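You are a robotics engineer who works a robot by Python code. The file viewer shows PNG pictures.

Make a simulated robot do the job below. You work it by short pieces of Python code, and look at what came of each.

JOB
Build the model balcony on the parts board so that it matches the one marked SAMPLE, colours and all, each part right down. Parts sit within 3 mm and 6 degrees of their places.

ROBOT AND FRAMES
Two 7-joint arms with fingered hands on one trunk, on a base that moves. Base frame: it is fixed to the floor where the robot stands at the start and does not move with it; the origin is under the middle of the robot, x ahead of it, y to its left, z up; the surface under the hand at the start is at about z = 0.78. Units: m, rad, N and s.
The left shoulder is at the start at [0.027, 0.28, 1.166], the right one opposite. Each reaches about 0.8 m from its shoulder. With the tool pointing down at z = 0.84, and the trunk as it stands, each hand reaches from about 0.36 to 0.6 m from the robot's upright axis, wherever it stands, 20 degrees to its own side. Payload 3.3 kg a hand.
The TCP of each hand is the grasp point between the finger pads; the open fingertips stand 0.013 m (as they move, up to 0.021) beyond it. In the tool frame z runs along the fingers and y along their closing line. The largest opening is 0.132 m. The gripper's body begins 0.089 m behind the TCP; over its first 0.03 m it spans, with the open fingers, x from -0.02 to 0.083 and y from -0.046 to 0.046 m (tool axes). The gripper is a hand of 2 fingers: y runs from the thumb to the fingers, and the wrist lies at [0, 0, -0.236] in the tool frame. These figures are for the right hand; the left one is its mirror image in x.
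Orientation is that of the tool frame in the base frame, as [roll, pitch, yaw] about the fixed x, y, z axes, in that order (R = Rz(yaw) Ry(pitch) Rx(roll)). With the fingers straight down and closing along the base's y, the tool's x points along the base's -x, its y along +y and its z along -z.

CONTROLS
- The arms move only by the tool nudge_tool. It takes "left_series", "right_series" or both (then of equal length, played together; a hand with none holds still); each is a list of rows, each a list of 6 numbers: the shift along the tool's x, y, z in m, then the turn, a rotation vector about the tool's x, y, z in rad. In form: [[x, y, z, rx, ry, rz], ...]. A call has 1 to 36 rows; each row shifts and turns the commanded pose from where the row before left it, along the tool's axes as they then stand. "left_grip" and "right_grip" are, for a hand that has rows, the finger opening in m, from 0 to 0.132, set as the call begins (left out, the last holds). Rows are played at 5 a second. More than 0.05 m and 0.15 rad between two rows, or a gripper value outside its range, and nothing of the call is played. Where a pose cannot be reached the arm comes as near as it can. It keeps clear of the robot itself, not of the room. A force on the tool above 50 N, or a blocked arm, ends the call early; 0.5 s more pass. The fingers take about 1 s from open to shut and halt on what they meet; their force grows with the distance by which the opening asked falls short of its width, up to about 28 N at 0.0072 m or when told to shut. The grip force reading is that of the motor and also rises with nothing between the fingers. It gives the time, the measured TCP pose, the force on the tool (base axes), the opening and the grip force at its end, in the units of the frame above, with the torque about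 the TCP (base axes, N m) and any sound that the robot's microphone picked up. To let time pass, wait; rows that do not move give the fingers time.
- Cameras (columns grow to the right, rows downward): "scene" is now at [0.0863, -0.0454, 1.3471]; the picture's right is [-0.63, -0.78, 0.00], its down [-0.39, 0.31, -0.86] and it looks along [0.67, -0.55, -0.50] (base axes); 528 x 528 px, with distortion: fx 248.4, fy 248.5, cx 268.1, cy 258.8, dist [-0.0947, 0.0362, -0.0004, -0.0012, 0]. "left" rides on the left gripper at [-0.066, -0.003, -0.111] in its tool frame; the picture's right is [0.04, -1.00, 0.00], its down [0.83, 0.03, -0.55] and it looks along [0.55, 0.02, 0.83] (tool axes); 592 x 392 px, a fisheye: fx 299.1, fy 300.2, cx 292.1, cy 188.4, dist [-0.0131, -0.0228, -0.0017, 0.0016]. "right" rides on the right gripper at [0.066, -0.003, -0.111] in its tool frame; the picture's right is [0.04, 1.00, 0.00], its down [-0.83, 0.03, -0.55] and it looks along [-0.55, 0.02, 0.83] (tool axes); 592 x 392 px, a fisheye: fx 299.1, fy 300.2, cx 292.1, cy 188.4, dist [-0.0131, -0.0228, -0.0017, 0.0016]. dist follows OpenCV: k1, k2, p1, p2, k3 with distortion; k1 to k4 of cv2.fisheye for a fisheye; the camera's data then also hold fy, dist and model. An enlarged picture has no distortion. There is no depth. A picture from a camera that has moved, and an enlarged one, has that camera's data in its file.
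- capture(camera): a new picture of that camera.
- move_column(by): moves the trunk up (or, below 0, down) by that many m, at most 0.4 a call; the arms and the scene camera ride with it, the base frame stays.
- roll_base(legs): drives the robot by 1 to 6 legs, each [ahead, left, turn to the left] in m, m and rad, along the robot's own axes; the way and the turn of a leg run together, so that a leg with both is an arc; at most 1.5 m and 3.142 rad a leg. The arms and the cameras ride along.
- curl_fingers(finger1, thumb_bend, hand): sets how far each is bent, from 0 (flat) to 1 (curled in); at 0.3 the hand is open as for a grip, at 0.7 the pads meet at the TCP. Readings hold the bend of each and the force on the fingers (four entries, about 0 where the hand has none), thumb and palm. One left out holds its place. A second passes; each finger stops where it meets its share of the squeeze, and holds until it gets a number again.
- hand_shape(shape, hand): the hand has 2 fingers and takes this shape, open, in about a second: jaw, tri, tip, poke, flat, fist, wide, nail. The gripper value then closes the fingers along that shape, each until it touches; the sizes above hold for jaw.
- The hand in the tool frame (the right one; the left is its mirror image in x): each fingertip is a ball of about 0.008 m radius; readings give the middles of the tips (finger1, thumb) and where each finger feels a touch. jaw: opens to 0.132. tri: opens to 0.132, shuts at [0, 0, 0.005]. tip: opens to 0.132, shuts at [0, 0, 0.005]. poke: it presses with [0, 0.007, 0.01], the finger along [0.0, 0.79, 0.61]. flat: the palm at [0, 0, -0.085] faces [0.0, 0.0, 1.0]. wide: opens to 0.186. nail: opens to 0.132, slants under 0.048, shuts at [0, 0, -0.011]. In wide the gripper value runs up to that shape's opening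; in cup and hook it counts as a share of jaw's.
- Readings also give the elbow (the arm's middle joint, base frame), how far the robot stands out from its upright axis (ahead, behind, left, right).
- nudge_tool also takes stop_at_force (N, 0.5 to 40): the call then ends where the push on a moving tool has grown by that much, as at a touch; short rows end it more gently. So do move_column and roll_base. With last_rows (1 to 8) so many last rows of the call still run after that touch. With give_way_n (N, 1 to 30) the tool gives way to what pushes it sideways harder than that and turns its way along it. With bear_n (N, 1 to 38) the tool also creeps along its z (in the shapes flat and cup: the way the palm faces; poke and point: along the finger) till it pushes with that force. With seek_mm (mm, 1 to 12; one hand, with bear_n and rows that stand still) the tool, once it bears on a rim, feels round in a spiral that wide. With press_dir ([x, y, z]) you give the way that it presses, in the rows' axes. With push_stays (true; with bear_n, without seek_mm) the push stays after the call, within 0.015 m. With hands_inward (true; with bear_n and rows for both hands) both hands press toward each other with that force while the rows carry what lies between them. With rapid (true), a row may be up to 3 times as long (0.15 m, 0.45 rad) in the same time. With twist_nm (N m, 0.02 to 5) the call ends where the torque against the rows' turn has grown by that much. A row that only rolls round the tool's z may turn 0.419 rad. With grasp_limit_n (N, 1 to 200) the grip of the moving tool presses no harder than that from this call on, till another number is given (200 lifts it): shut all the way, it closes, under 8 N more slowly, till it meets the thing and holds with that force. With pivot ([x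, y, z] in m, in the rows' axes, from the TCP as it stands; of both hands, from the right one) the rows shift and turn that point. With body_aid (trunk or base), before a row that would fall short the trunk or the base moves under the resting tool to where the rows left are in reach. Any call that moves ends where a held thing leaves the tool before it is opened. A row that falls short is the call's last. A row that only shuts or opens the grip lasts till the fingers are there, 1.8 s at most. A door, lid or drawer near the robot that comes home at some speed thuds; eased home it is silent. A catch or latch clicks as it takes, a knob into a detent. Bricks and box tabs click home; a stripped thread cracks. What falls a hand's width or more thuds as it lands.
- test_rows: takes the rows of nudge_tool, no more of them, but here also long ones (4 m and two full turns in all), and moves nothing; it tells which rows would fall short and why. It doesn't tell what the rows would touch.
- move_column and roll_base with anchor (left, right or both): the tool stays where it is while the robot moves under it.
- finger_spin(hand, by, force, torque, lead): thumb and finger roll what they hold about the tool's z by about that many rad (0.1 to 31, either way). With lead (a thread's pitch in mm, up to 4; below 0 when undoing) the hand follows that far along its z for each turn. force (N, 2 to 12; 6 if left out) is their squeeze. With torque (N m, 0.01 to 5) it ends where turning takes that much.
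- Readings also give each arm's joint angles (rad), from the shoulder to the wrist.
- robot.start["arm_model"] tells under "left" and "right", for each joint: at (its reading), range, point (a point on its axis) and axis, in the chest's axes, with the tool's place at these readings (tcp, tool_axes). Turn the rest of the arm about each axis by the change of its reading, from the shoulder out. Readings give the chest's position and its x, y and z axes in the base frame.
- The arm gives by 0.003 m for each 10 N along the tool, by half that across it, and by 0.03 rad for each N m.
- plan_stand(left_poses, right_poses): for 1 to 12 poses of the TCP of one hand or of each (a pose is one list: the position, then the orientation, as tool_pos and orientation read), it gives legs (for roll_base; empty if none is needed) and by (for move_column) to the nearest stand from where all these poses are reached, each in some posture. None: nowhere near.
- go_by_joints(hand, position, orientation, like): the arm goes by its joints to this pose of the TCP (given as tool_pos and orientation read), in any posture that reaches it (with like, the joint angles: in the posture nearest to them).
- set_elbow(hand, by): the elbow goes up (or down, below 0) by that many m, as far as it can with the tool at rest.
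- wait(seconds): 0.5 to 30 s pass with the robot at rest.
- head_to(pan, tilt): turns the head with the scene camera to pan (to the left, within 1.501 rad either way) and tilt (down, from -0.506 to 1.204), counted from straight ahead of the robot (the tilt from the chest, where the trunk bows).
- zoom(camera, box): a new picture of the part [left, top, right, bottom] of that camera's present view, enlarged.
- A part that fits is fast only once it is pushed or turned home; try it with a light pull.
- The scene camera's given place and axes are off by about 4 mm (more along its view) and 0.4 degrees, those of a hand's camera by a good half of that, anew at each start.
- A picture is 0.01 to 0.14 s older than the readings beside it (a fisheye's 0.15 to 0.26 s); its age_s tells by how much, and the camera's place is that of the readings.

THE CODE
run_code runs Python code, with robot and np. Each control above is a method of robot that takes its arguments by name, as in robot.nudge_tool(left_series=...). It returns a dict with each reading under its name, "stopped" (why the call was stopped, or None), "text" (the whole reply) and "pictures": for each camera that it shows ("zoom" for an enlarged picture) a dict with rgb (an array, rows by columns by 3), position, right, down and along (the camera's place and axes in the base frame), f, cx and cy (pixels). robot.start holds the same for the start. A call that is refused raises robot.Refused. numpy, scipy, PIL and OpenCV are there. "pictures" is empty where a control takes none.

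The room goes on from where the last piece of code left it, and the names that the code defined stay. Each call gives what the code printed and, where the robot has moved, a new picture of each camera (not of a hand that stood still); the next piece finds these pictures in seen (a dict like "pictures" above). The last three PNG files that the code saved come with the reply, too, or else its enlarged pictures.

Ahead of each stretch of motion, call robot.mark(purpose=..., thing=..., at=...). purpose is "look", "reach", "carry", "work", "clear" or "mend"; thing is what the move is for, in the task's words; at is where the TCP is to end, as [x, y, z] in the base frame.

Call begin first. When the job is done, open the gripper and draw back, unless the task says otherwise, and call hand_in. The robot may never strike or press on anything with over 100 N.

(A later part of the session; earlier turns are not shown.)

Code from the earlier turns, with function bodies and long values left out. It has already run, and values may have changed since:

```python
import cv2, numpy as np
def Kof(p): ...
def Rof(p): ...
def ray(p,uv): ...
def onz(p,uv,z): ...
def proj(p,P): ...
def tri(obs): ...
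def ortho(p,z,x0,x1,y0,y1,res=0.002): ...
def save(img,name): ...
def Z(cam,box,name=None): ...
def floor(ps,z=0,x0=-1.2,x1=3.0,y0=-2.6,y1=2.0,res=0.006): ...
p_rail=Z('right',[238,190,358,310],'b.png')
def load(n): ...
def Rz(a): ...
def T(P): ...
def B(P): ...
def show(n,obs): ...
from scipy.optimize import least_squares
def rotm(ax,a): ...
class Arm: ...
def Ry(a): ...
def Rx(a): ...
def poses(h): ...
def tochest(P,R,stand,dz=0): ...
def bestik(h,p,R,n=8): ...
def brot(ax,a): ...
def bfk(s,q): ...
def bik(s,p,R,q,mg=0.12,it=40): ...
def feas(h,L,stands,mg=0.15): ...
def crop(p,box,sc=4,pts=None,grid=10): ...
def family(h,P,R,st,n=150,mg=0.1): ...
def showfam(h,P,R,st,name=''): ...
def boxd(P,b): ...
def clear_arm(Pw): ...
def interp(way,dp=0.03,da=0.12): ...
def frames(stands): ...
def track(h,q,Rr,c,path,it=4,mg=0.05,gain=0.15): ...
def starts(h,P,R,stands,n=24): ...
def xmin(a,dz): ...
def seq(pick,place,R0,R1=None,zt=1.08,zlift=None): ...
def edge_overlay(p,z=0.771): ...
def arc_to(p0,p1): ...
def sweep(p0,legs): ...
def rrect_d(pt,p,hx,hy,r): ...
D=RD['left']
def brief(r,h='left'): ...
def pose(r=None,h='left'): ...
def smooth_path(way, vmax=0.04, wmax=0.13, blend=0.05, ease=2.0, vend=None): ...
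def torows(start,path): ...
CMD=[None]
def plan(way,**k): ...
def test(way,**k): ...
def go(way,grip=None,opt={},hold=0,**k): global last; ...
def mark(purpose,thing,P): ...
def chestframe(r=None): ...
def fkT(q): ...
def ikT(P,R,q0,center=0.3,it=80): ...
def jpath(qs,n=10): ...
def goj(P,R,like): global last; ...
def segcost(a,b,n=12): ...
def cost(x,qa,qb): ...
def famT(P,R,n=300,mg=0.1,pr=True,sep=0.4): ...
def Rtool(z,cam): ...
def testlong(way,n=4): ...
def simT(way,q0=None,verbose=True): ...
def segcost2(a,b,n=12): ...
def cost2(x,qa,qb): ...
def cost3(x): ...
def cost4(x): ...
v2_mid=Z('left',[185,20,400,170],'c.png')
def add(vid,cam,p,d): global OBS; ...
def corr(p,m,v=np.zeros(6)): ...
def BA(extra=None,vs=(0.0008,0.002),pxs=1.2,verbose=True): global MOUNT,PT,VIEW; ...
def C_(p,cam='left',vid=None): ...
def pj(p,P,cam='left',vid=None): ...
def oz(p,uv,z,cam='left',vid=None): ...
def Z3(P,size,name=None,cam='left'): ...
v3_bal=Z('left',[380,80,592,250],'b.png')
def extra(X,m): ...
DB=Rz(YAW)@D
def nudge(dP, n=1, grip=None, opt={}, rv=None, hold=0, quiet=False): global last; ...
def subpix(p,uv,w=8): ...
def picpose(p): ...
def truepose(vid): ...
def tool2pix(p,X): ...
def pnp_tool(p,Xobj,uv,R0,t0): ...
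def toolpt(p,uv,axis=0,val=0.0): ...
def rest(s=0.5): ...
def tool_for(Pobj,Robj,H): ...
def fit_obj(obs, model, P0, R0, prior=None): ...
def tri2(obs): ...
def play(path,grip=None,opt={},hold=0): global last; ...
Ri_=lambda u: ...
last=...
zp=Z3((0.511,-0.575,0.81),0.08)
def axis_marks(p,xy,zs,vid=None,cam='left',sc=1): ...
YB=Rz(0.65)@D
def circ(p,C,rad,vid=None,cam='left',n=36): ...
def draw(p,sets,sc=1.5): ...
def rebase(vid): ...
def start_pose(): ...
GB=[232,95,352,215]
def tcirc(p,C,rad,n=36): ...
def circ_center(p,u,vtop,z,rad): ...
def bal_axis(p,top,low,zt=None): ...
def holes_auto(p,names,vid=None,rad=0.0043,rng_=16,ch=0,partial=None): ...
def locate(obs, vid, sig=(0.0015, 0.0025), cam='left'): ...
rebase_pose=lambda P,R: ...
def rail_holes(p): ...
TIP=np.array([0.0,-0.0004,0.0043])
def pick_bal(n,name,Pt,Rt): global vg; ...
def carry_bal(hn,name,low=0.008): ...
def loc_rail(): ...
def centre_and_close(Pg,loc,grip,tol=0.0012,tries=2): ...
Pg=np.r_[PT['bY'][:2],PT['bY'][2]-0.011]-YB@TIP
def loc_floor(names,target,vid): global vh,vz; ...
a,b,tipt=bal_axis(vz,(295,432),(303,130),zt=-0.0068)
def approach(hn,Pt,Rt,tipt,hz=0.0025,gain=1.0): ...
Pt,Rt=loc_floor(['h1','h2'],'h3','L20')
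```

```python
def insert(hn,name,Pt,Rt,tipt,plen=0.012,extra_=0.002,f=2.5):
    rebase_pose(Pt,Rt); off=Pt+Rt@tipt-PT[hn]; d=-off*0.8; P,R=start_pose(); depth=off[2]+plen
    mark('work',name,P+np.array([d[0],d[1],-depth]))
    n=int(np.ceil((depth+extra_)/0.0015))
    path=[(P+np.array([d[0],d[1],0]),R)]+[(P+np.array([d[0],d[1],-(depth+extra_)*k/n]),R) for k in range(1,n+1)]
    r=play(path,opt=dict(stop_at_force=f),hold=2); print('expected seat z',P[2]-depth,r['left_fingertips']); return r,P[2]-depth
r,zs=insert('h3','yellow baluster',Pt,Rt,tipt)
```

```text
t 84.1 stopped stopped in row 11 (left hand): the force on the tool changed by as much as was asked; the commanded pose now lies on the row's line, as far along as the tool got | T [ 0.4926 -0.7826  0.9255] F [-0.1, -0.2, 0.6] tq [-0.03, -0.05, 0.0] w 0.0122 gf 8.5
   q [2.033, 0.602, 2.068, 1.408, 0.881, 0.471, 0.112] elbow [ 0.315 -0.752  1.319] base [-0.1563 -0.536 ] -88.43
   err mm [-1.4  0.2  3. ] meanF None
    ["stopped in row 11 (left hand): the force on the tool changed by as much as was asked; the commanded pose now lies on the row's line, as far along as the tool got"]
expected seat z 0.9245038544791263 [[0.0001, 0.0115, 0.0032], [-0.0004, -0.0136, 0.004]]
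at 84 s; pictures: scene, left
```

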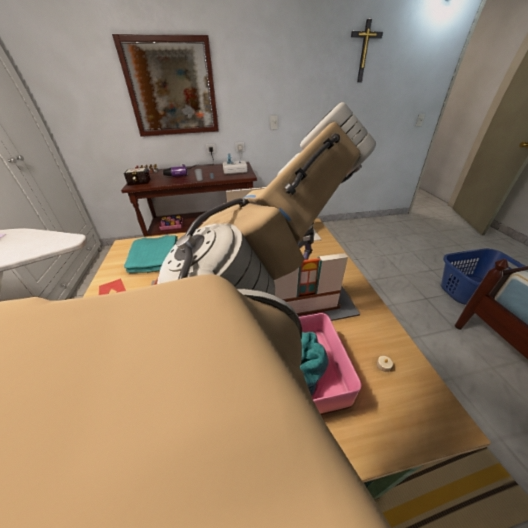

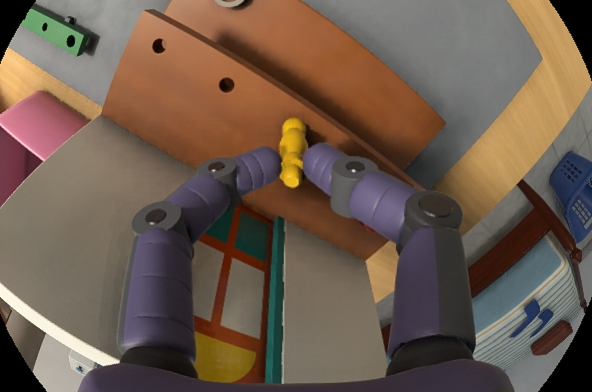

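```python
P,R=pose()
mark('clear','yellow baluster',P+np.array([0,0,0.04]))
r=nudge((0,0,0),grip=0.032)
rest(0.2); vy=Z('left',GB,'b.png')
Pg=np.r_[PT['bB'][:2],PT['bB'][2]-0.011]-YB@TIP
mark('reach','blue baluster',Pg)
W=[(np.r_[P[:2],0.972],YB),((0.507,-0.66,0.975),YB),(Pg+np.array([0,-0.01,0.075]),YB),(Pg+np.array([0,0,0.02]),YB)]
test(W+[(Pg,YB)],vmax=0.04,blend=0.025)
r=go(W,vmax=0.04,blend=0.025,hold=1)
Pt,Rt=loc_rail(); print(Pt,Pg)
v21=Z('left',GB); xy=PT['bB'][:2]; zt=PT['bB'][2]
save(draw(v21,[circ(v21,np.r_[xy,zt-dz],rad,'tmp') for dz,rad in [(0,0.0025),(0.008,0.0065),(0.0536,0.011)]],1.3),'a.png')
```

```text
t 85.1 stopped None | T [ 0.4925 -0.7824  0.9255] F [-0.1, 0.4, 0.8] tq [-0.02, 0.01, -0.01] w 0.0322 gf 0.0
   q [2.033, 0.602, 2.068, 1.408, 0.881, 0.471, 0.112] elbow [ 0.316 -0.752  1.318] base [-0.1563 -0.536 ] -88.43
   moved mm [-0.   0.2  0. ]
    ['stops so far: 1']
14 rows: every row is in reach
left fingertips at the last pose, as now bent (base frame): [[0.743, -0.35, 0.845], [0.761, -0.393, 0.846]]
t 88.6 stopped None | T [ 0.5139 -0.416   0.8705] F [0.2, 0.4, 0.4] tq [0.02, 0.02, 0.01] w 0.0327 gf 0.1
   q [2.353, 1.374, 1.377, 1.401, 1.04, 0.232, -0.663] elbow [ 0.419 -0.558  1.261] base [-0.1564 -0.5359] -88.43
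   err mm [ 1.4 -1.5  0.9] rot mrad [ 3.7 -2.2 -2.8] rows 15
    ["left joints allow a turn about the tool's z of: [2.269, -3.84]", 'stops so far: 1']
locate [ 0.4  0.8  0.1 -0.7  0.2  0.5] res [ 0.3 -0.2 -0.2  0.1 -0.1  0.2]
[ 0.5144 -0.4151  0.8707] [ 0.5125 -0.4145  0.8496]
at 89 s; pictures: scene, left, b.png, a.png
```

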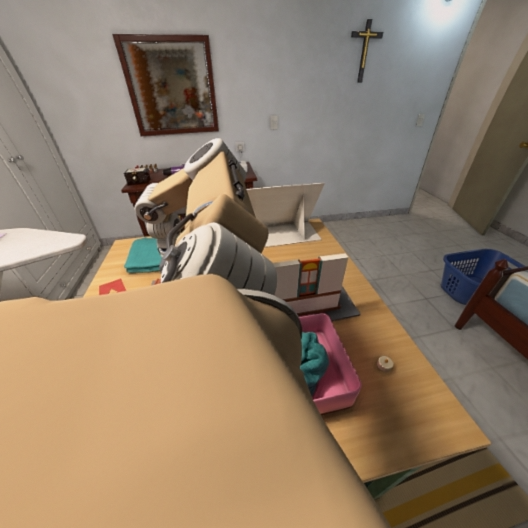

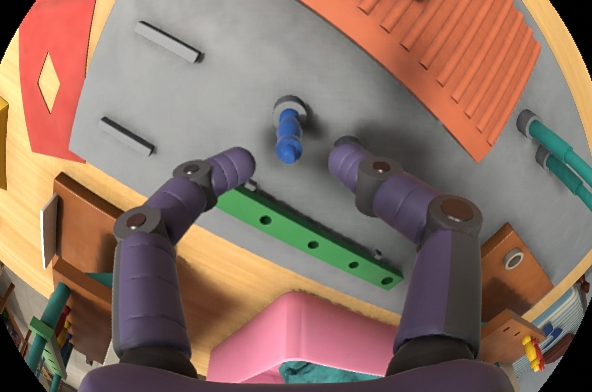

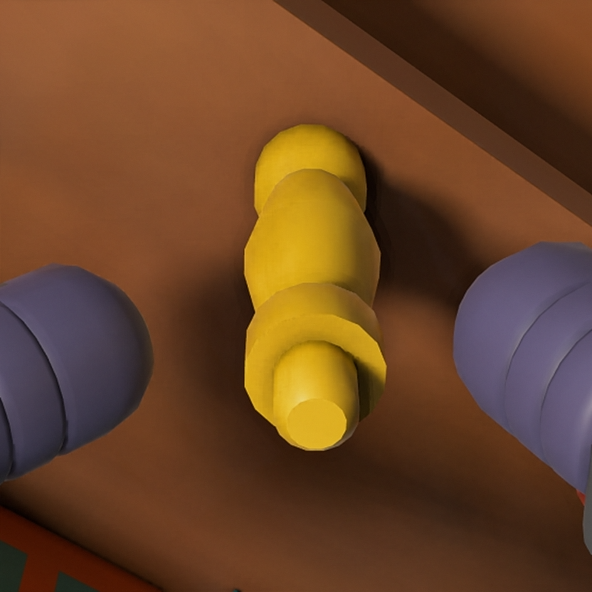

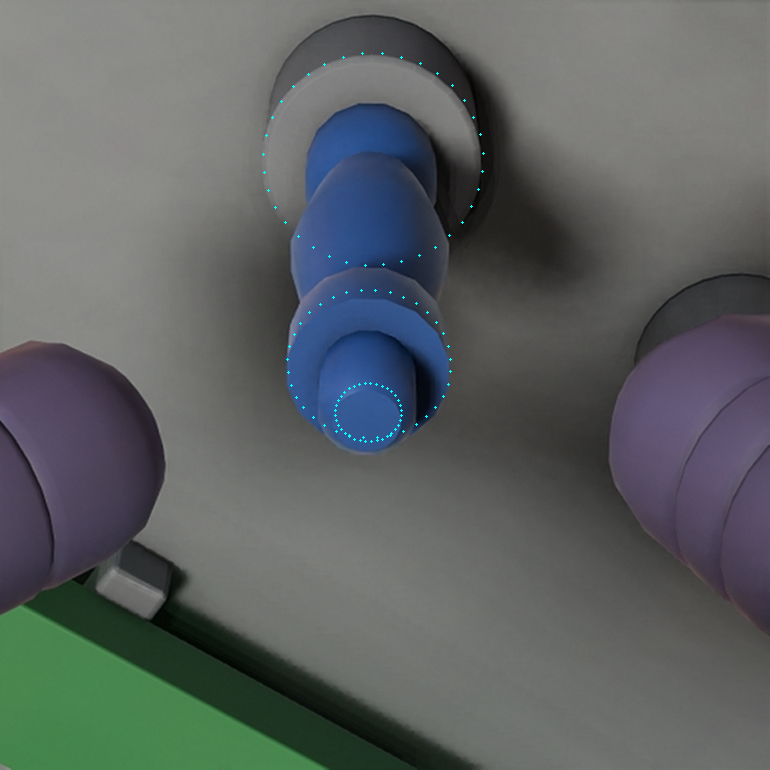

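```python
rebase_pose(Pt,Rt); mark('reach','blue baluster',Pg)
r=go([(Pg+np.array([0,0,0.010]),YB),(Pg,YB)],vmax=0.012,blend=0.0,ease=1.0,hold=1)
if centre_and_close(Pg,loc_rail,0.0075):
    r=carry_bal('h2','blue baluster',low=0.007)
    Pt,Rt=loc_floor(['h1'],'h2','L22'); print(last['left_fingertips'])
    save(vh['rgb'],'b.png'); save(draw(vz,[circ(vz,PT['h2'],0.0043,'L22')]),'a.png')
```

```text
t 90.2 stopped None | T [ 0.5105 -0.4129  0.8493] F [-0.1, 0.1, 0.7] tq [-0.01, -0.01, 0.01] w 0.0327 gf 0.1
   q [2.358, 1.41, 1.44, 1.393, 0.963, 0.223, -0.691] elbow [ 0.421 -0.55   1.252] base [-0.1563 -0.536 ] -88.43
   err mm [-2.   1.6 -0.3] rot mrad [ 3.7 -2.2 -2.8] rows 4
    ["left joints allow a turn about the tool's z of: [2.269, -3.84]", 'stops so far: 1']
locate [ 1.9 -1.1  1.3  1.   0.8 -0.1] res [ 0.5  0.1 -0.1 -0.1 -0.3 -0.1]
offset in tool mm [ 0.166  -0.3908 -0.6188]
t 91.7 stopped None | T [ 0.5104 -0.4129  0.8493] F [-0.4, -0.1, -0.1] tq [-0.02, -0.01, -0.01] w 0.011 gf 14.7
   q [2.358, 1.41, 1.44, 1.393, 0.965, 0.223, -0.691] elbow [ 0.421 -0.55   1.252] base [-0.1563 -0.536 ] -88.43
   moved mm [-0.1 -0.   0. ]
    ['stops so far: 1']
[[0.0008, 0.0116, 0.0042], [-0.0006, -0.0123, 0.0042]] [13.6, 0.0, 0.0, 0.0, 13.4, 0.1]
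t 93.0 stopped None | T [ 0.5089 -0.4128  0.8694] F [-0.5, 0.5, -0.5] tq [0.03, -0.02, 0.0] w 0.0109 gf 13.0
   q [2.344, 1.372, 1.381, 1.428, 1.038, 0.218, -0.682] elbow [ 0.417 -0.56   1.261] base [-0.1563 -0.536 ] -88.43
   err mm [-3.4  1.3  0.5] rot mrad [0.8 1.1 1. ] rows 4
    ["left joints allow a turn about the tool's z of: [2.269, -3.84]", 'stops so far: 1']
t 96.9 stopped None | T [ 0.4937 -0.7371  0.9461] F [-0.3, -0.5, -0.7] tq [0.01, -0.03, 0.02] w 0.0107 gf 13.1
   q [2.11, 0.604, 1.925, 1.545, 0.934, 0.438, -0.014] elbow [ 0.321 -0.741  1.336] base [-0.1563 -0.536 ] -88.43
   err mm [-0.   1.7  2. ] rot mrad [-6.5  7.6  5.2] rows 15
    ["left joints allow a turn about the tool's z of: [3.142, -3.665]", 'stops so far: 1']
{'h2': 0.51}
locate [-0.2 -0.1 -0.   0.1 -0.1 -0. ] res [-0. -0.]
[[0.0001, 0.0122, 0.0041], [-0.0006, -0.0123, 0.0042]]
at 97 s; pictures: scene, left, b.png, a.png
```

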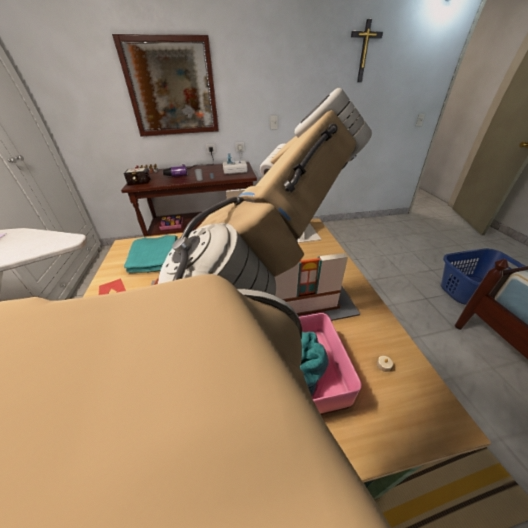

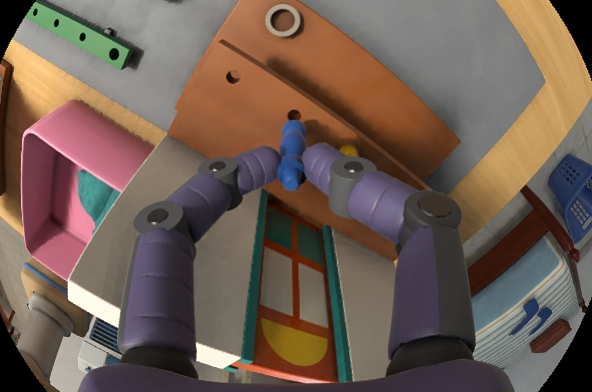

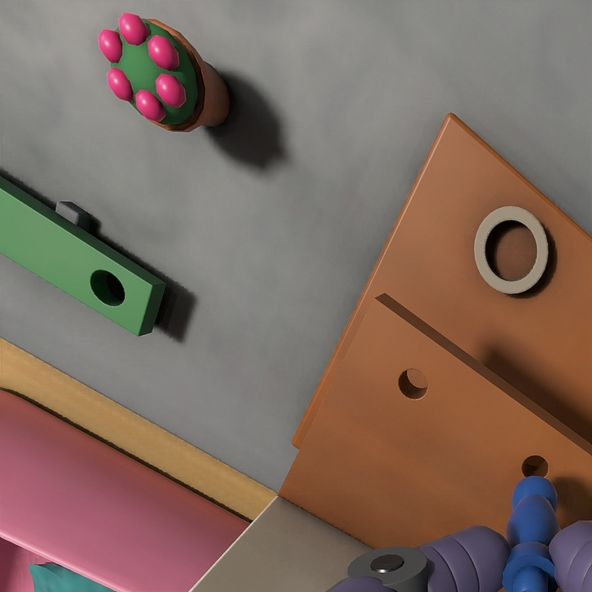

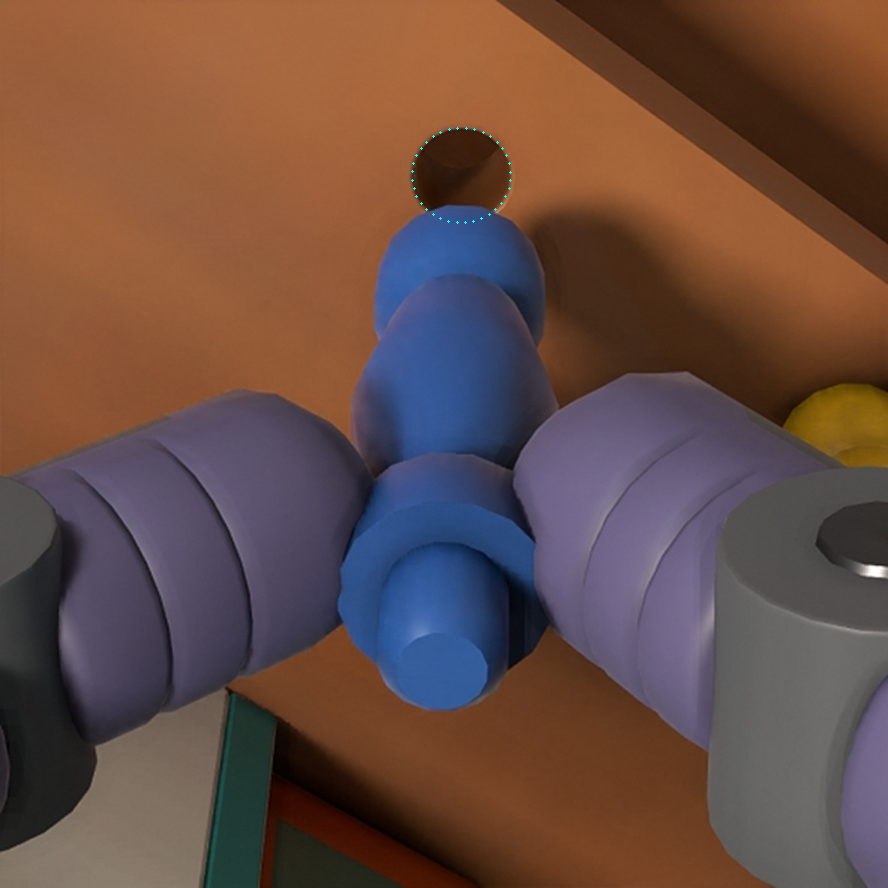

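```python
def loc_floor2(target,vid,show=True):
    global vz,vh
    rest(0.3); vz=Z('left',GB); vh=Z('left',[100,0,320,135])
    hb=holes_auto(vz,[target],partial={target:-3},rng_=30); ob=[(vz,PT[n],v[0]) for n,v in hb.items() if v[1]>0.33]
    o={n:v for n,v in holes_auto(vh,['h1'],partial={'h1':99}).items() if v[1]>0.2}; o.update({n:v for n,v in holes_auto(vh,['r5'],rad=0.0062,ch=1).items() if v[1]>0.4})
    print({n:(v[0].round(1),v[1]) for n,v in {**hb,**o}.items()})
    return locate(ob+[(vh,PT[n],v[0]) for n,v in o.items()],vid)
Pt,Rt=loc_floor2('h2','L22')
a,b,tipt=bal_axis(vz,(295.3,447.3),(306.7,136.7),zt=-0.0093); print(a,b,tipt)
r=approach('h2',Pt,Rt,tipt,hz=0.0035)
Pt,Rt=loc_floor2('h2','L23'); print('peg tip - hole',(Pt+Rt@tipt-PT['h2'])*1000)
save(draw(vz,[circ(vz,PT['h2'],0.0043,'L23'),tool2pix(vz,a),tcirc(vz,b,0.0065)]),'a.png')
```

```text
{'h2': (array([307.3, 116.9]), 0.51), 'h1': (array([412.7, 383.3]), 0.38), 'r5': (array([107. , 287.9]), 0.8)}
locate [-0.4 -0.4  0.9 -0.2  0.9  0.7] res [-0.   0.  -0.2 -0.1  0.2 -0. ]
[ 0.0011 -0.     -0.0093] [ 0.0006 -0.0014  0.0443] [ 0.0005 -0.0018  0.0563]
move mm [-0.0389  0.0052 -8.2022]
t 97.8 stopped None | T [ 0.4945 -0.7364  0.9382] F [0.1, -0.1, 0.1] tq [0.01, 0.03, 0.01] w 0.0107 gf 12.5
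   q [2.087, 0.618, 1.946, 1.534, 0.925, 0.424, -0.012] elbow [ 0.323 -0.743  1.334] base [-0.1563 -0.536 ] -88.43
   err mm [0.9 0.7 0.7] meanF None
{'h2': (array([296.2, 140.5]), 0.49), 'h1': (array([403.4, 391.3]), 0.4), 'r5': (array([ 92.3, 291.3]), 0.79)}
locate [ 1.8  0.4 -2.2  0.2 -0.1  0.6] res [ 0.1  0.2  0.  -0.4 -0.1  0. ]
peg tip - hole [ 1.2606 -0.9155  4.6556]
at 98 s; pictures: scene, left, a.png
```

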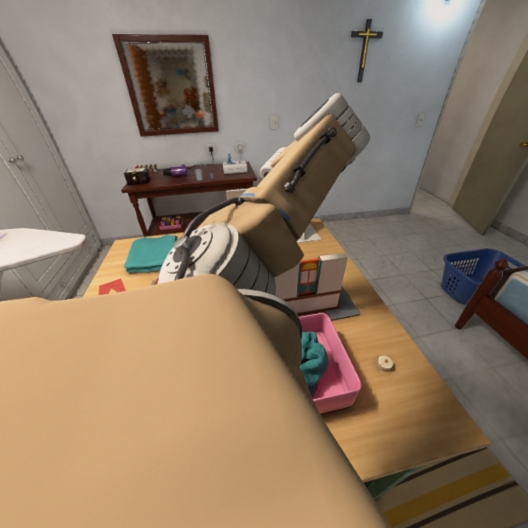

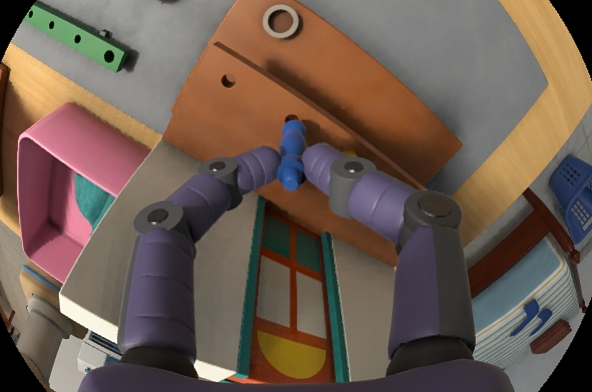

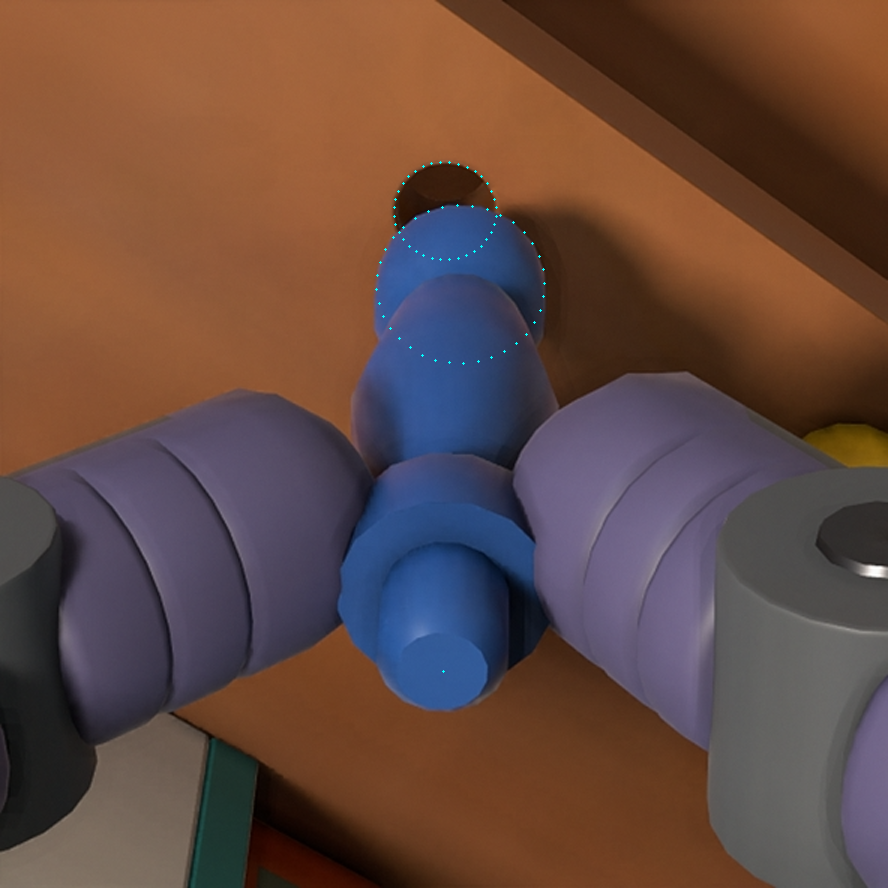

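```python
r,zs=insert('h2','blue baluster',Pt,Rt,tipt)
rest(0.3); vz=Z('left',GB); save(draw(vz,[tool2pix(vz,a),tcirc(vz,b,0.0065)]),'a.png')
```

```text
t 101.5 stopped stopped in row 16 (left hand): the force on the tool changed by as much as was asked; the commanded pose now lies on the row's line, as far along as the tool got | T [ 0.4925 -0.7382  0.9223] F [-0.1, 0.1, 1.2] tq [0.01, -0.03, 0.01] w 0.0108 gf 13.1
   q [2.046, 0.632, 1.983, 1.525, 0.911, 0.393, -0.01] elbow [ 0.325 -0.744  1.322] base [-0.1563 -0.536 ] -88.43
   err mm [-1.4 -1.   2.3] meanF [0.0, 0.2, 2.3]
    ["stopped in row 16 (left hand): the force on the tool changed by as much as was asked; the commanded pose now lies on the row's line, as far along as the tool got"]
expected seat z 0.921971351595849 [[0.0001, 0.0122, 0.0041], [-0.0006, -0.0123, 0.0042]]
at 101 s; pictures: scene, left, a.png
```

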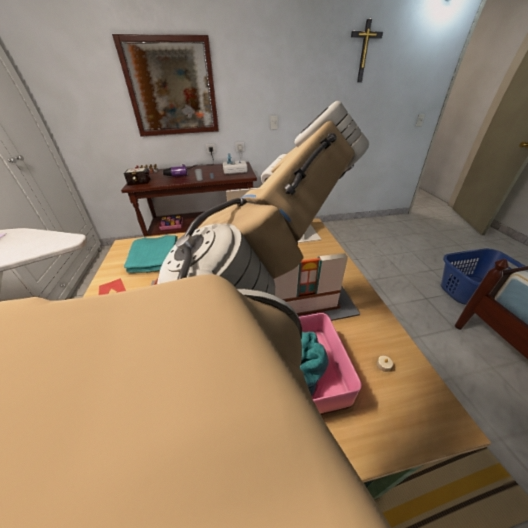

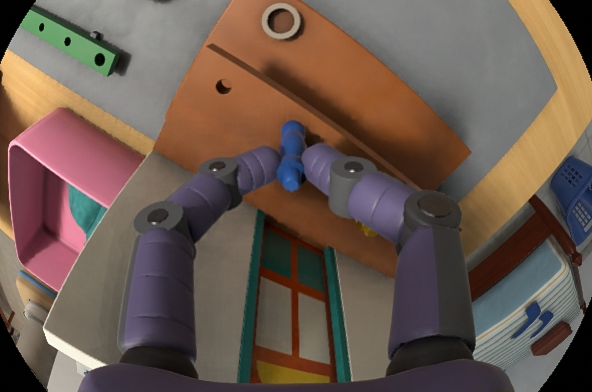

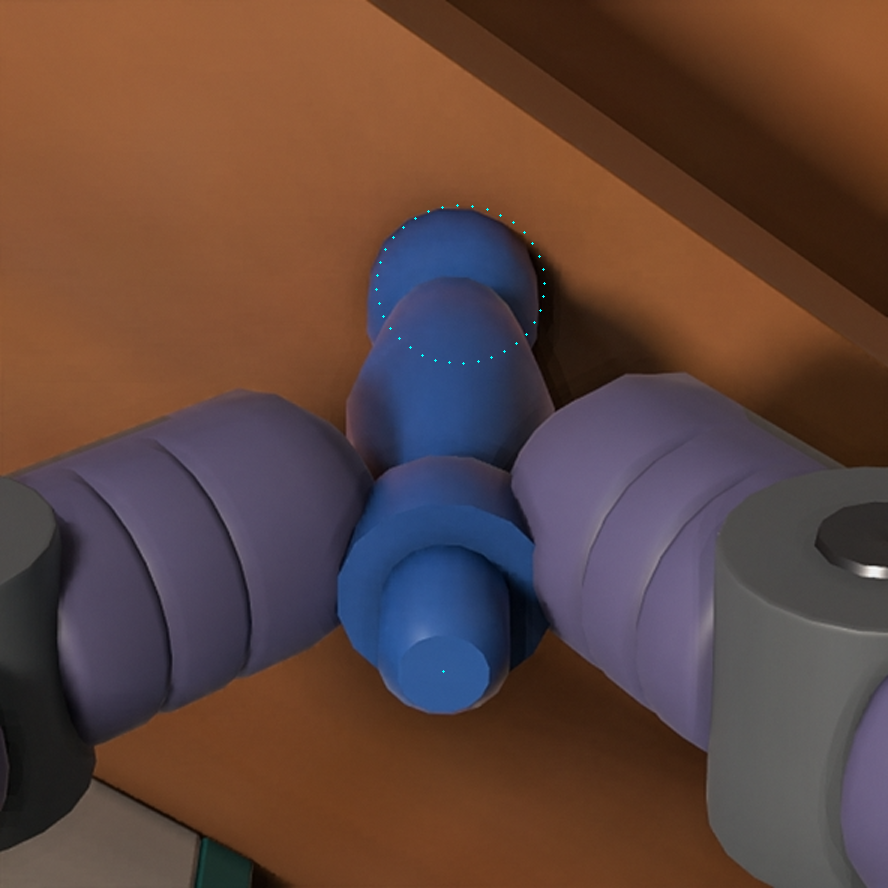

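```python
seen_now={'left':seen['left']}
X1,e=tri([(C_(v2_mid,vid='L2'),(507.5,283)),(C_(zp,vid='L11'),(339,334)),(C_(p_rail,'right','R0'),(73,340))]); potF=T(X1); print('flower ring centre',potF,e)
xy=potF[:2]
def potdraw(p,vid,cam='left',box=None,sc=4,prof=[(0.788,0.0085),(0.812,0.0125),(0.817,0.0125)]):
    c=pj(p,np.r_[xy,0.808],cam,vid); s=np.linalg.norm(pj(p,np.r_[xy+[0,0.032],0.808],cam,vid)-c); s=max(s,np.linalg.norm(pj(p,np.r_[xy+[0.032,0],0.808],cam,vid)-c))
    box=(c[0]-s,c[1]-s,c[0]+s,c[1]+s); sc=480/(2*s)
    im=crop(p,box,sc,grid=0)
    for z,rad in prof:
        for u,v in circ(p,np.r_[xy,z],rad,vid,cam): cv2.circle(im,(int((u-box[0])*sc),int((v-box[1])*sc)),1,(0,255,255),-1)
    return cv2.resize(im,(480,480))
save(np.hstack([potdraw(p_rail,'R0','right'),potdraw(v3_bal,'L3'),potdraw(vh,'L23')]),'a.png')
ringc=PT['ring']; print(ringc)
im=draw(vh,[circ(vh,ringc,0.0095,'L23'),circ(vh,ringc,0.0135,'L23'),circ(vh,ringc-[0,0,0.008],0.0095,'L23')],3)[500:1000,1250:1770]; save(im,'b.png')
```

```text
flower ring centre [ 0.5119 -0.5845  0.8282] [0.0001 0.0002 0.0002]
[ 0.5365 -0.6991  0.8111]
at 101 s; pictures: a.png, b.png
```

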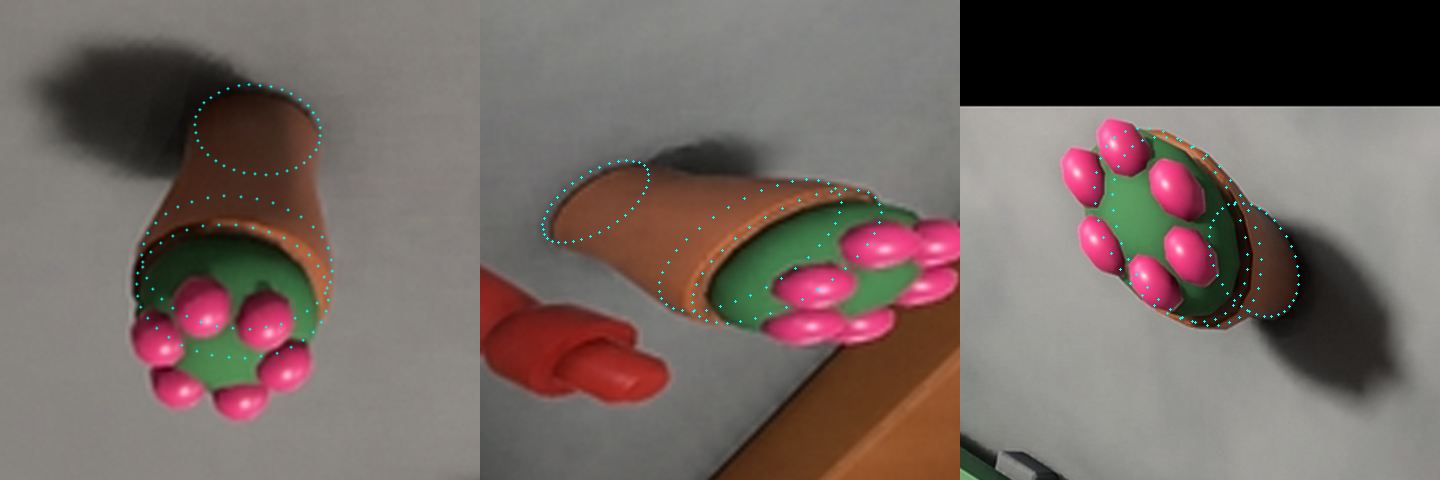

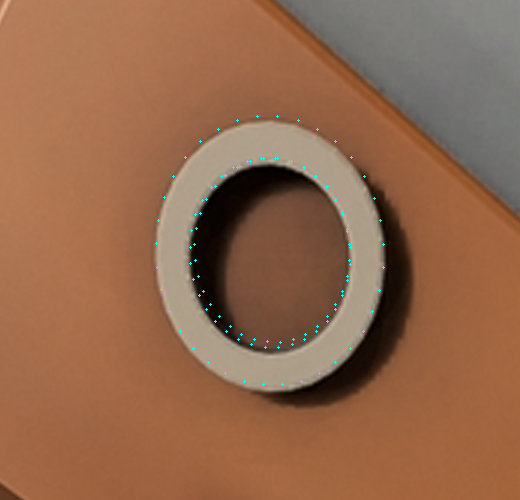

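```python
P,R=pose()
mark('clear','blue baluster',P+np.array([0,0,0.04]))
r=nudge((0,0,0),grip=0.032)
Pg=np.r_[potF[:2],0.8095]-DB@TIP
mark('reach','flower pot',Pg)
W=[(np.r_[P[:2],0.968],YB),((0.51,-0.62,0.955),Rz(0.2)@D),(Pg+np.array([0,0,0.08]),DB),(Pg+np.array([0,0,0.03]),DB)]
testlong(W+[(Pg,DB),(Pg+np.array([0,0,0.04]),DB),((0.54,-0.64,0.86),DB),((0.5365,-0.699,0.85),DB),((0.5365,-0.699,0.828),DB)],n=3)
r=nudge((0,0,0.03),n=3)
r=go(W,grip=0.042,vmax=0.035,blend=0.025,hold=1)
Pt,Rt=loc_rail(); print(Pt,Pg)
v24=Z('left',GB)
save(draw(v24,[circ(v24,np.r_[potF[:2],z],rad,'tmp') for z,rad in [(0.788,0.008),(0.816,0.012),(0.828,0.0085)]],1.3),'a.png')
```

```text
t 102.9 stopped None | T [ 0.4925 -0.7382  0.922 ] F [-0.3, 0.0, -0.2] tq [0.01, -0.04, 0.01] w 0.0315 gf 0.1
   q [2.044, 0.632, 1.984, 1.525, 0.911, 0.391, -0.01] elbow [ 0.325 -0.744  1.322] base [-0.1563 -0.536 ] -88.43
   moved mm [ 0.   0.  -0.3]
    ['stops so far: 1']
   every row is in reach
t 103.9 stopped None | T [ 0.4924 -0.7376  0.9543] F [0.1, 0.0, 0.3] tq [0.0, 0.01, 0.0] w 0.0317 gf 0.0
   q [2.122, 0.592, 1.902, 1.555, 0.948, 0.445, -0.014] elbow [ 0.315 -0.743  1.343] base [-0.1563 -0.536 ] -88.43
   moved mm [-0.1  0.6 32.3]
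    ['stops so far: 1']
t 107.2 stopped None | T [ 0.5127 -0.5833  0.8433] F [1.2, 0.2, 0.3] tq [0.02, 0.01, 0.01] w 0.0411 gf 0.1
   q [1.81, 0.995, 2.018, 1.515, 0.955, 0.157, -0.993] elbow [ 0.386 -0.678  1.252] base [-0.1563 -0.536 ] -88.43
   err mm [ 0.8  0.8 -0.5] rot mrad [-3.6  0.  -2. ] rows 11
    ["left joints allow a turn about the tool's z of: [2.094, -4.363]", 'stops so far: 1']
locate [ 0.9 -0.2  0.4  0.2  0.3  1.2] res [-0.3 -0.4 -0.1  0.2  0.8  0.1 -0.3  0. ]
[ 0.5124 -0.5825  0.8438] [ 0.5119 -0.5841  0.8138]
at 107 s; pictures: scene, left, a.png
```

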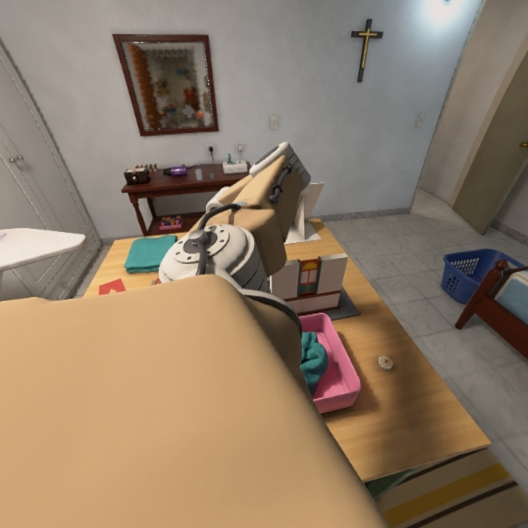

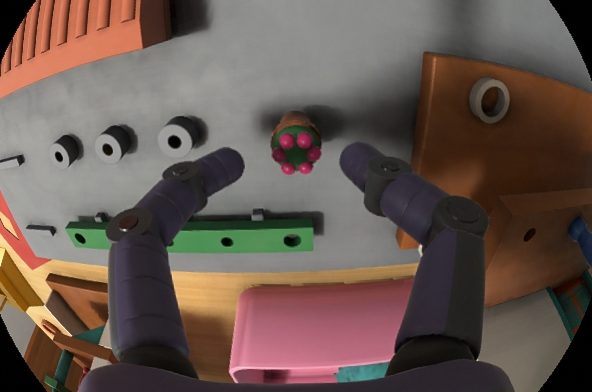

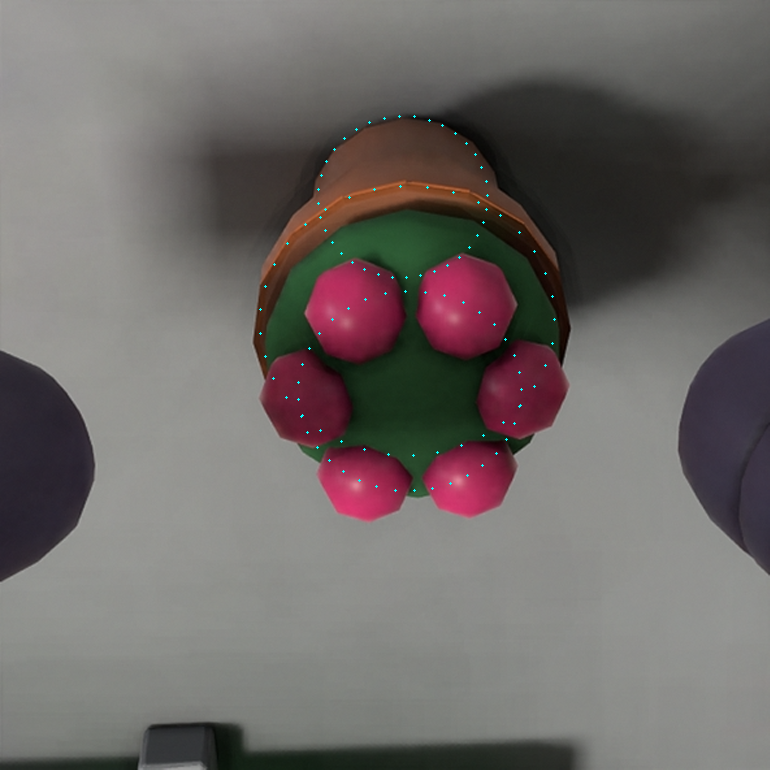

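```python
rebase_pose(Pt,Rt); mark('reach','flower pot',Pg)
r=go([(Pg+np.array([0,0,0.012]),DB),(Pg,DB)],vmax=0.014,blend=0.0,ease=1.0,hold=1)
if centre_and_close(Pg,loc_rail,0.0185,tol=0.0015):
    rest(0.2); v25=Z('left',GB,'b.png'); Pg_true=CMD[0][0].copy(); print(Pg_true)
    P,R=start_pose(); dxy=PT['ring'][:2]-potF[:2]
    Pp=np.r_[Pg[:2]+dxy,P[2]+(0.8111-0.788)+0.007]
    mark('carry','flower pot',Pp-np.array([0,0,0.015]))
    W=[(P+np.array([0.002,0,0.02]),DB),((0.541,-0.595,P[2]+0.042),DB),((0.541,Pp[1]+0.01,P[2]+0.042),DB),(Pp,DB)]
    r=go(W,vmax=0.022,blend=0.012,hold=1); print(r['left_fingertips'])
    rest(0.3); v26=Z('left',GB); v26w=Z('left',[60,60,480,300],'c.png')
    save(draw(v26,[circ(v26,PT['ring'],rad) for rad in (0.0095,0.0135)],1.3),'a.png')
```

```text
t 108.6 stopped None | T [ 0.5121 -0.5858  0.8135] F [-0.3, -0.4, 0.2] tq [0.01, 0.0, -0.02] w 0.0411 gf 0.1
   q [1.761, 1.037, 2.159, 1.47, 0.852, 0.157, -1.0] elbow [ 0.392 -0.669  1.238] base [-0.1563 -0.536 ] -88.43
   err mm [ 0.2 -1.6 -0.3] rot mrad [-3.6 -4.  -2. ] rows 5
    ["left joints allow a turn about the tool's z of: [2.269, -4.538]", 'stops so far: 1']
locate [ 0.1 -0.8  0.7  0.5  0.3  0.6] res [-0.1 -0.1 -0.1 -0.1  0.1 -0.1  0.   0.2]
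offset in tool mm [ 0.9318  0.567  -1.3464]
t 110.3 stopped None | T [ 0.512  -0.5857  0.8135] F [0.6, -0.5, -0.1] tq [0.02, 0.02, 0.02] w 0.0203 gf 4.4
   q [1.761, 1.037, 2.159, 1.47, 0.852, 0.157, -1.0] elbow [ 0.392 -0.669  1.238] base [-0.1563 -0.536 ] -88.43
   moved mm [-0.   0.1  0. ]
    ['stops so far: 1']
[[-0.0008, 0.0184, 0.0052], [-0.0009, -0.0168, 0.0041]] [3.7, 0.0, 0.1, 0.0, 3.6, 0.0]
at 110 s; pictures: scene, left, 223_zoom.png
```

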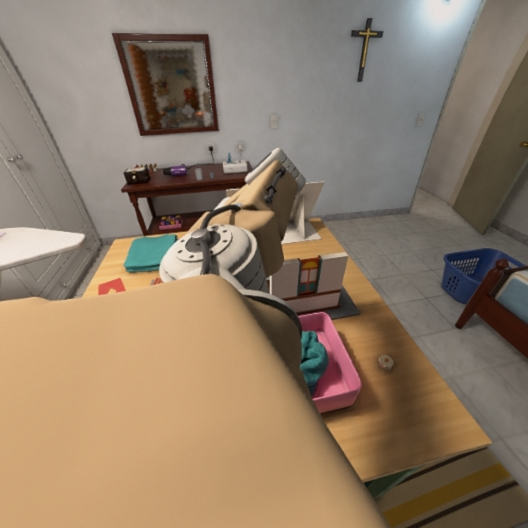

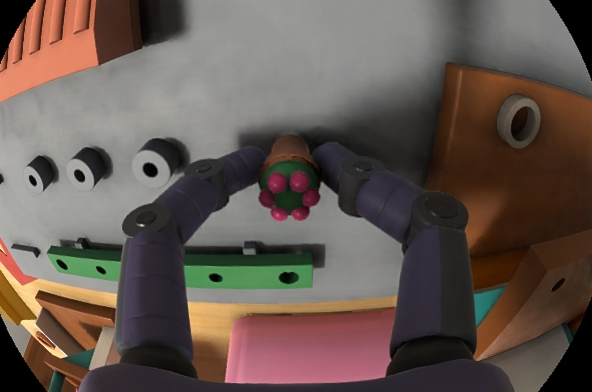

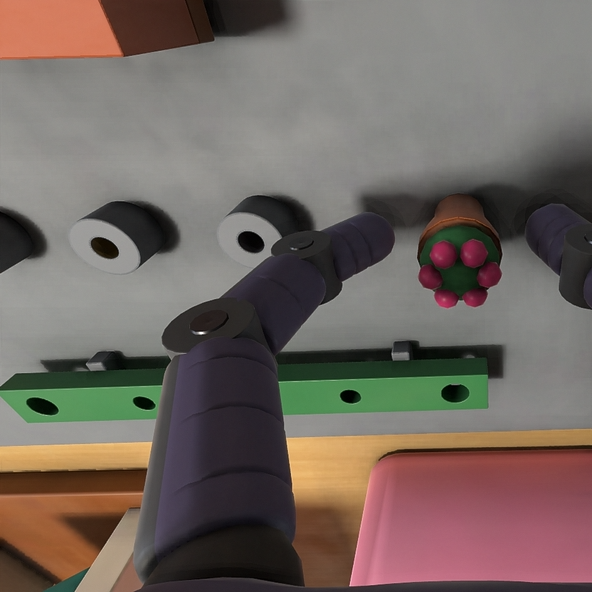

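```python
r=nudge((0,0,0),grip=0.0152,hold=1); print(r['left_fingertips'],r['left_finger forces'])
rest(0.2); v25=Z('left',GB,'b.png'); Pg_true=CMD[0][0].copy(); print(Pg_true)
if r['left_grasp_force']>7:
    P,R=start_pose(); dxy=PT['ring'][:2]-potF[:2]
    Pp=np.r_[Pg[:2]+dxy,P[2]+(0.8111-0.788)+0.007]
    mark('carry','flower pot',Pp-np.array([0,0,0.015]))
    W=[(P+np.array([0.002,0,0.02]),DB),((0.541,-0.595,P[2]+0.042),DB),((0.541,Pp[1]+0.01,P[2]+0.042),DB),(Pp,DB)]
    r=go(W,vmax=0.022,blend=0.012,hold=1); print(r['left_fingertips'])
    rest(0.3); v26=Z('left',GB); v26w=Z('left',[60,60,480,300],'c.png')
    save(draw(v26,[circ(v26,PT['ring'],rad) for rad in (0.0095,0.0135)],1.3),'a.png')
```

```text
t 111.2 stopped None | T [ 0.512  -0.5857  0.8135] F [-0.2, 0.4, 0.8] tq [0.02, 0.02, 0.0] w 0.0203 gf 17.4
   q [1.761, 1.037, 2.159, 1.47, 0.852, 0.157, -1.0] elbow [ 0.392 -0.669  1.238] base [-0.1563 -0.536 ] -88.43
   moved mm [0. 0. 0.]
    ['stops so far: 1']
[[0.0004, 0.0171, 0.0047], [-0.0002, -0.015, 0.0038]] [12.7, 0.0, 0.1, 0.1, 12.9, 0.0]
[ 0.5128 -0.5847  0.8125]
t 113.7 stopped None | T [ 0.5363 -0.6994  0.8446] F [-0.6, 0.0, -0.9] tq [0.0, 0.0, -0.02] w 0.0194 gf 17.1
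   q [1.815, 0.883, 2.19, 1.248, 0.845, 0.374, -0.684] elbow [ 0.369 -0.708  1.25 ] base [-0.1563 -0.536 ] -88.43
   err mm [-0.2 -0.7  2. ] rot mrad [ 3.6  1.  -0. ] rows 11
    ["left joints allow a turn about the tool's z of: [2.793, -4.363]", 'stops so far: 1']
[[0.0004, 0.0171, 0.0047], [-0.0002, -0.015, 0.0038]]
at 114 s; pictures: scene, left, b.png, c.png, a.png
```

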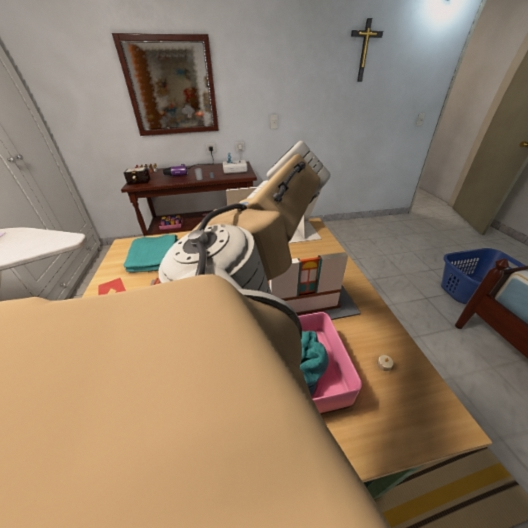

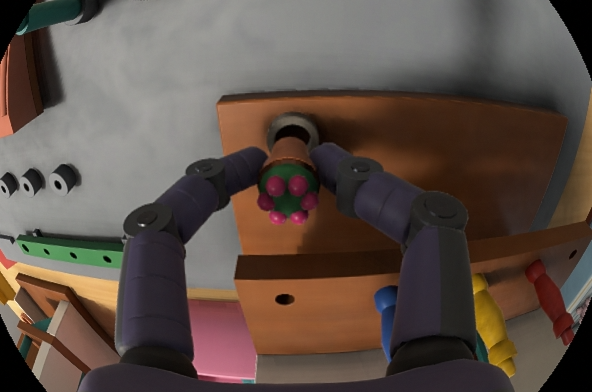

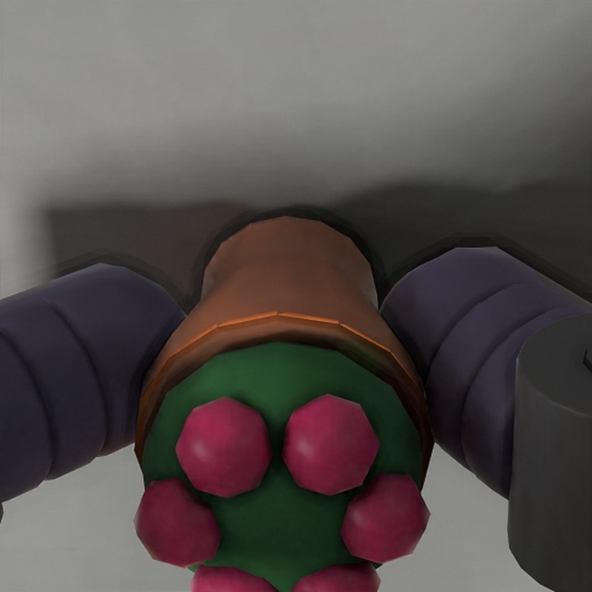

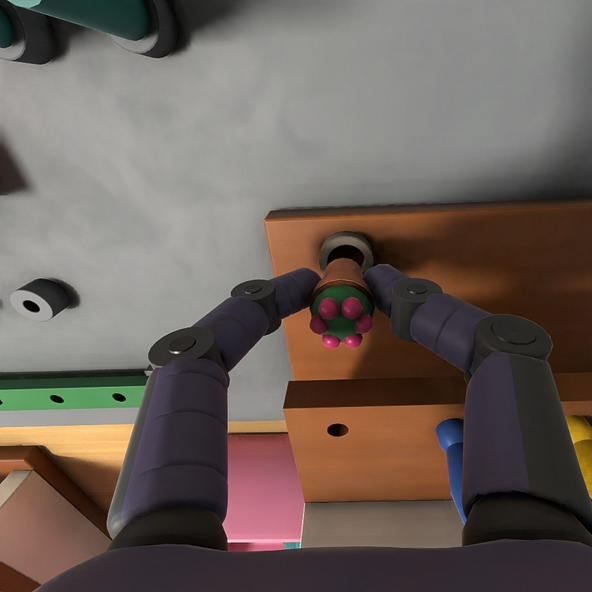

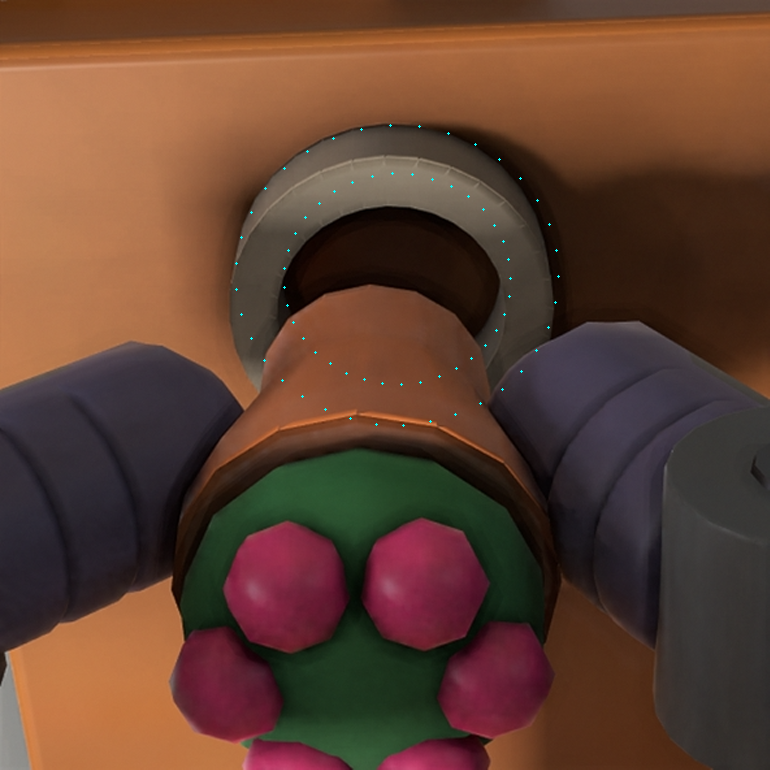

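```python
seen_now={'left':seen['left']}
v26h=Z('left',[225,245,345,365]); v26r=Z('left',[10,215,130,290])
o1=holes_auto(v26h,['h1'],rng_=40); o2=rail_holes(v26r); print(o1,o2)
add('L26','left',v26h,{n:v[0] for n,v in o1.items()}); add('L26','left',v26r,{n:v[0] for n,v in o2.items()})
# ring centre from its outer top circle
def ringfit(p,u,vtop,z,rad):
    def f(x):
        c=circ(p,(x[0],x[1],z),rad,n=180); return [(c[:,0].min()+c[:,0].max())/2-u,c[:,1].min()-vtop]
    return np.r_[least_squares(f,PT['ring'][:2],x_scale=0.001).x,z]
rc=ringfit(v26,(230+553)/2/1.3,156/1.3,0.8111,0.0135)
add('L26','left',v26,{'ring':pj(v26,rc)})
BA(extra,verbose=False); print((VIEW['L26']*1000).round(1),PT['ring'],PT['h1'])
Pt,Rt=truepose('L26'); pb_=circ_center(v26,289.6,219,0.024,0.008); print(Pt,pb_,'pot foot - ring',(Pt+Rt@pb_-PT['ring'])*1000)
save(draw(v26,[circ(v26,PT['ring'],rad,'L26') for rad in (0.0095,0.0135)]+[tcirc(v26,pb_,0.008)],1.3),'a.png')
```

```text
{'h1': (array([300.7221, 235.6013]), 0.56, 0.96)} {'r1': (array([163.4507, 271.1069]), 0.65, 0.94), 'r2': (array([279.6571, 268.0898]), 0.74, 0.94), 'r3': (array([397.1025, 265.0662]), 0.77, 0.94), 'r4': (array([515.6634, 261.6277]), 0.79, 0.94)}
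[ 0.4 -1.1  0.   1.1  0.8  0. ] [ 0.5362 -0.699   0.8126] [ 0.4941 -0.6937  0.878 ]
[ 0.5366 -0.6985  0.8438] [0.0029 0.0008 0.024 ] pot foot - ring [-2.4722  1.3216  7.2287]
at 114 s; pictures: a.png
```

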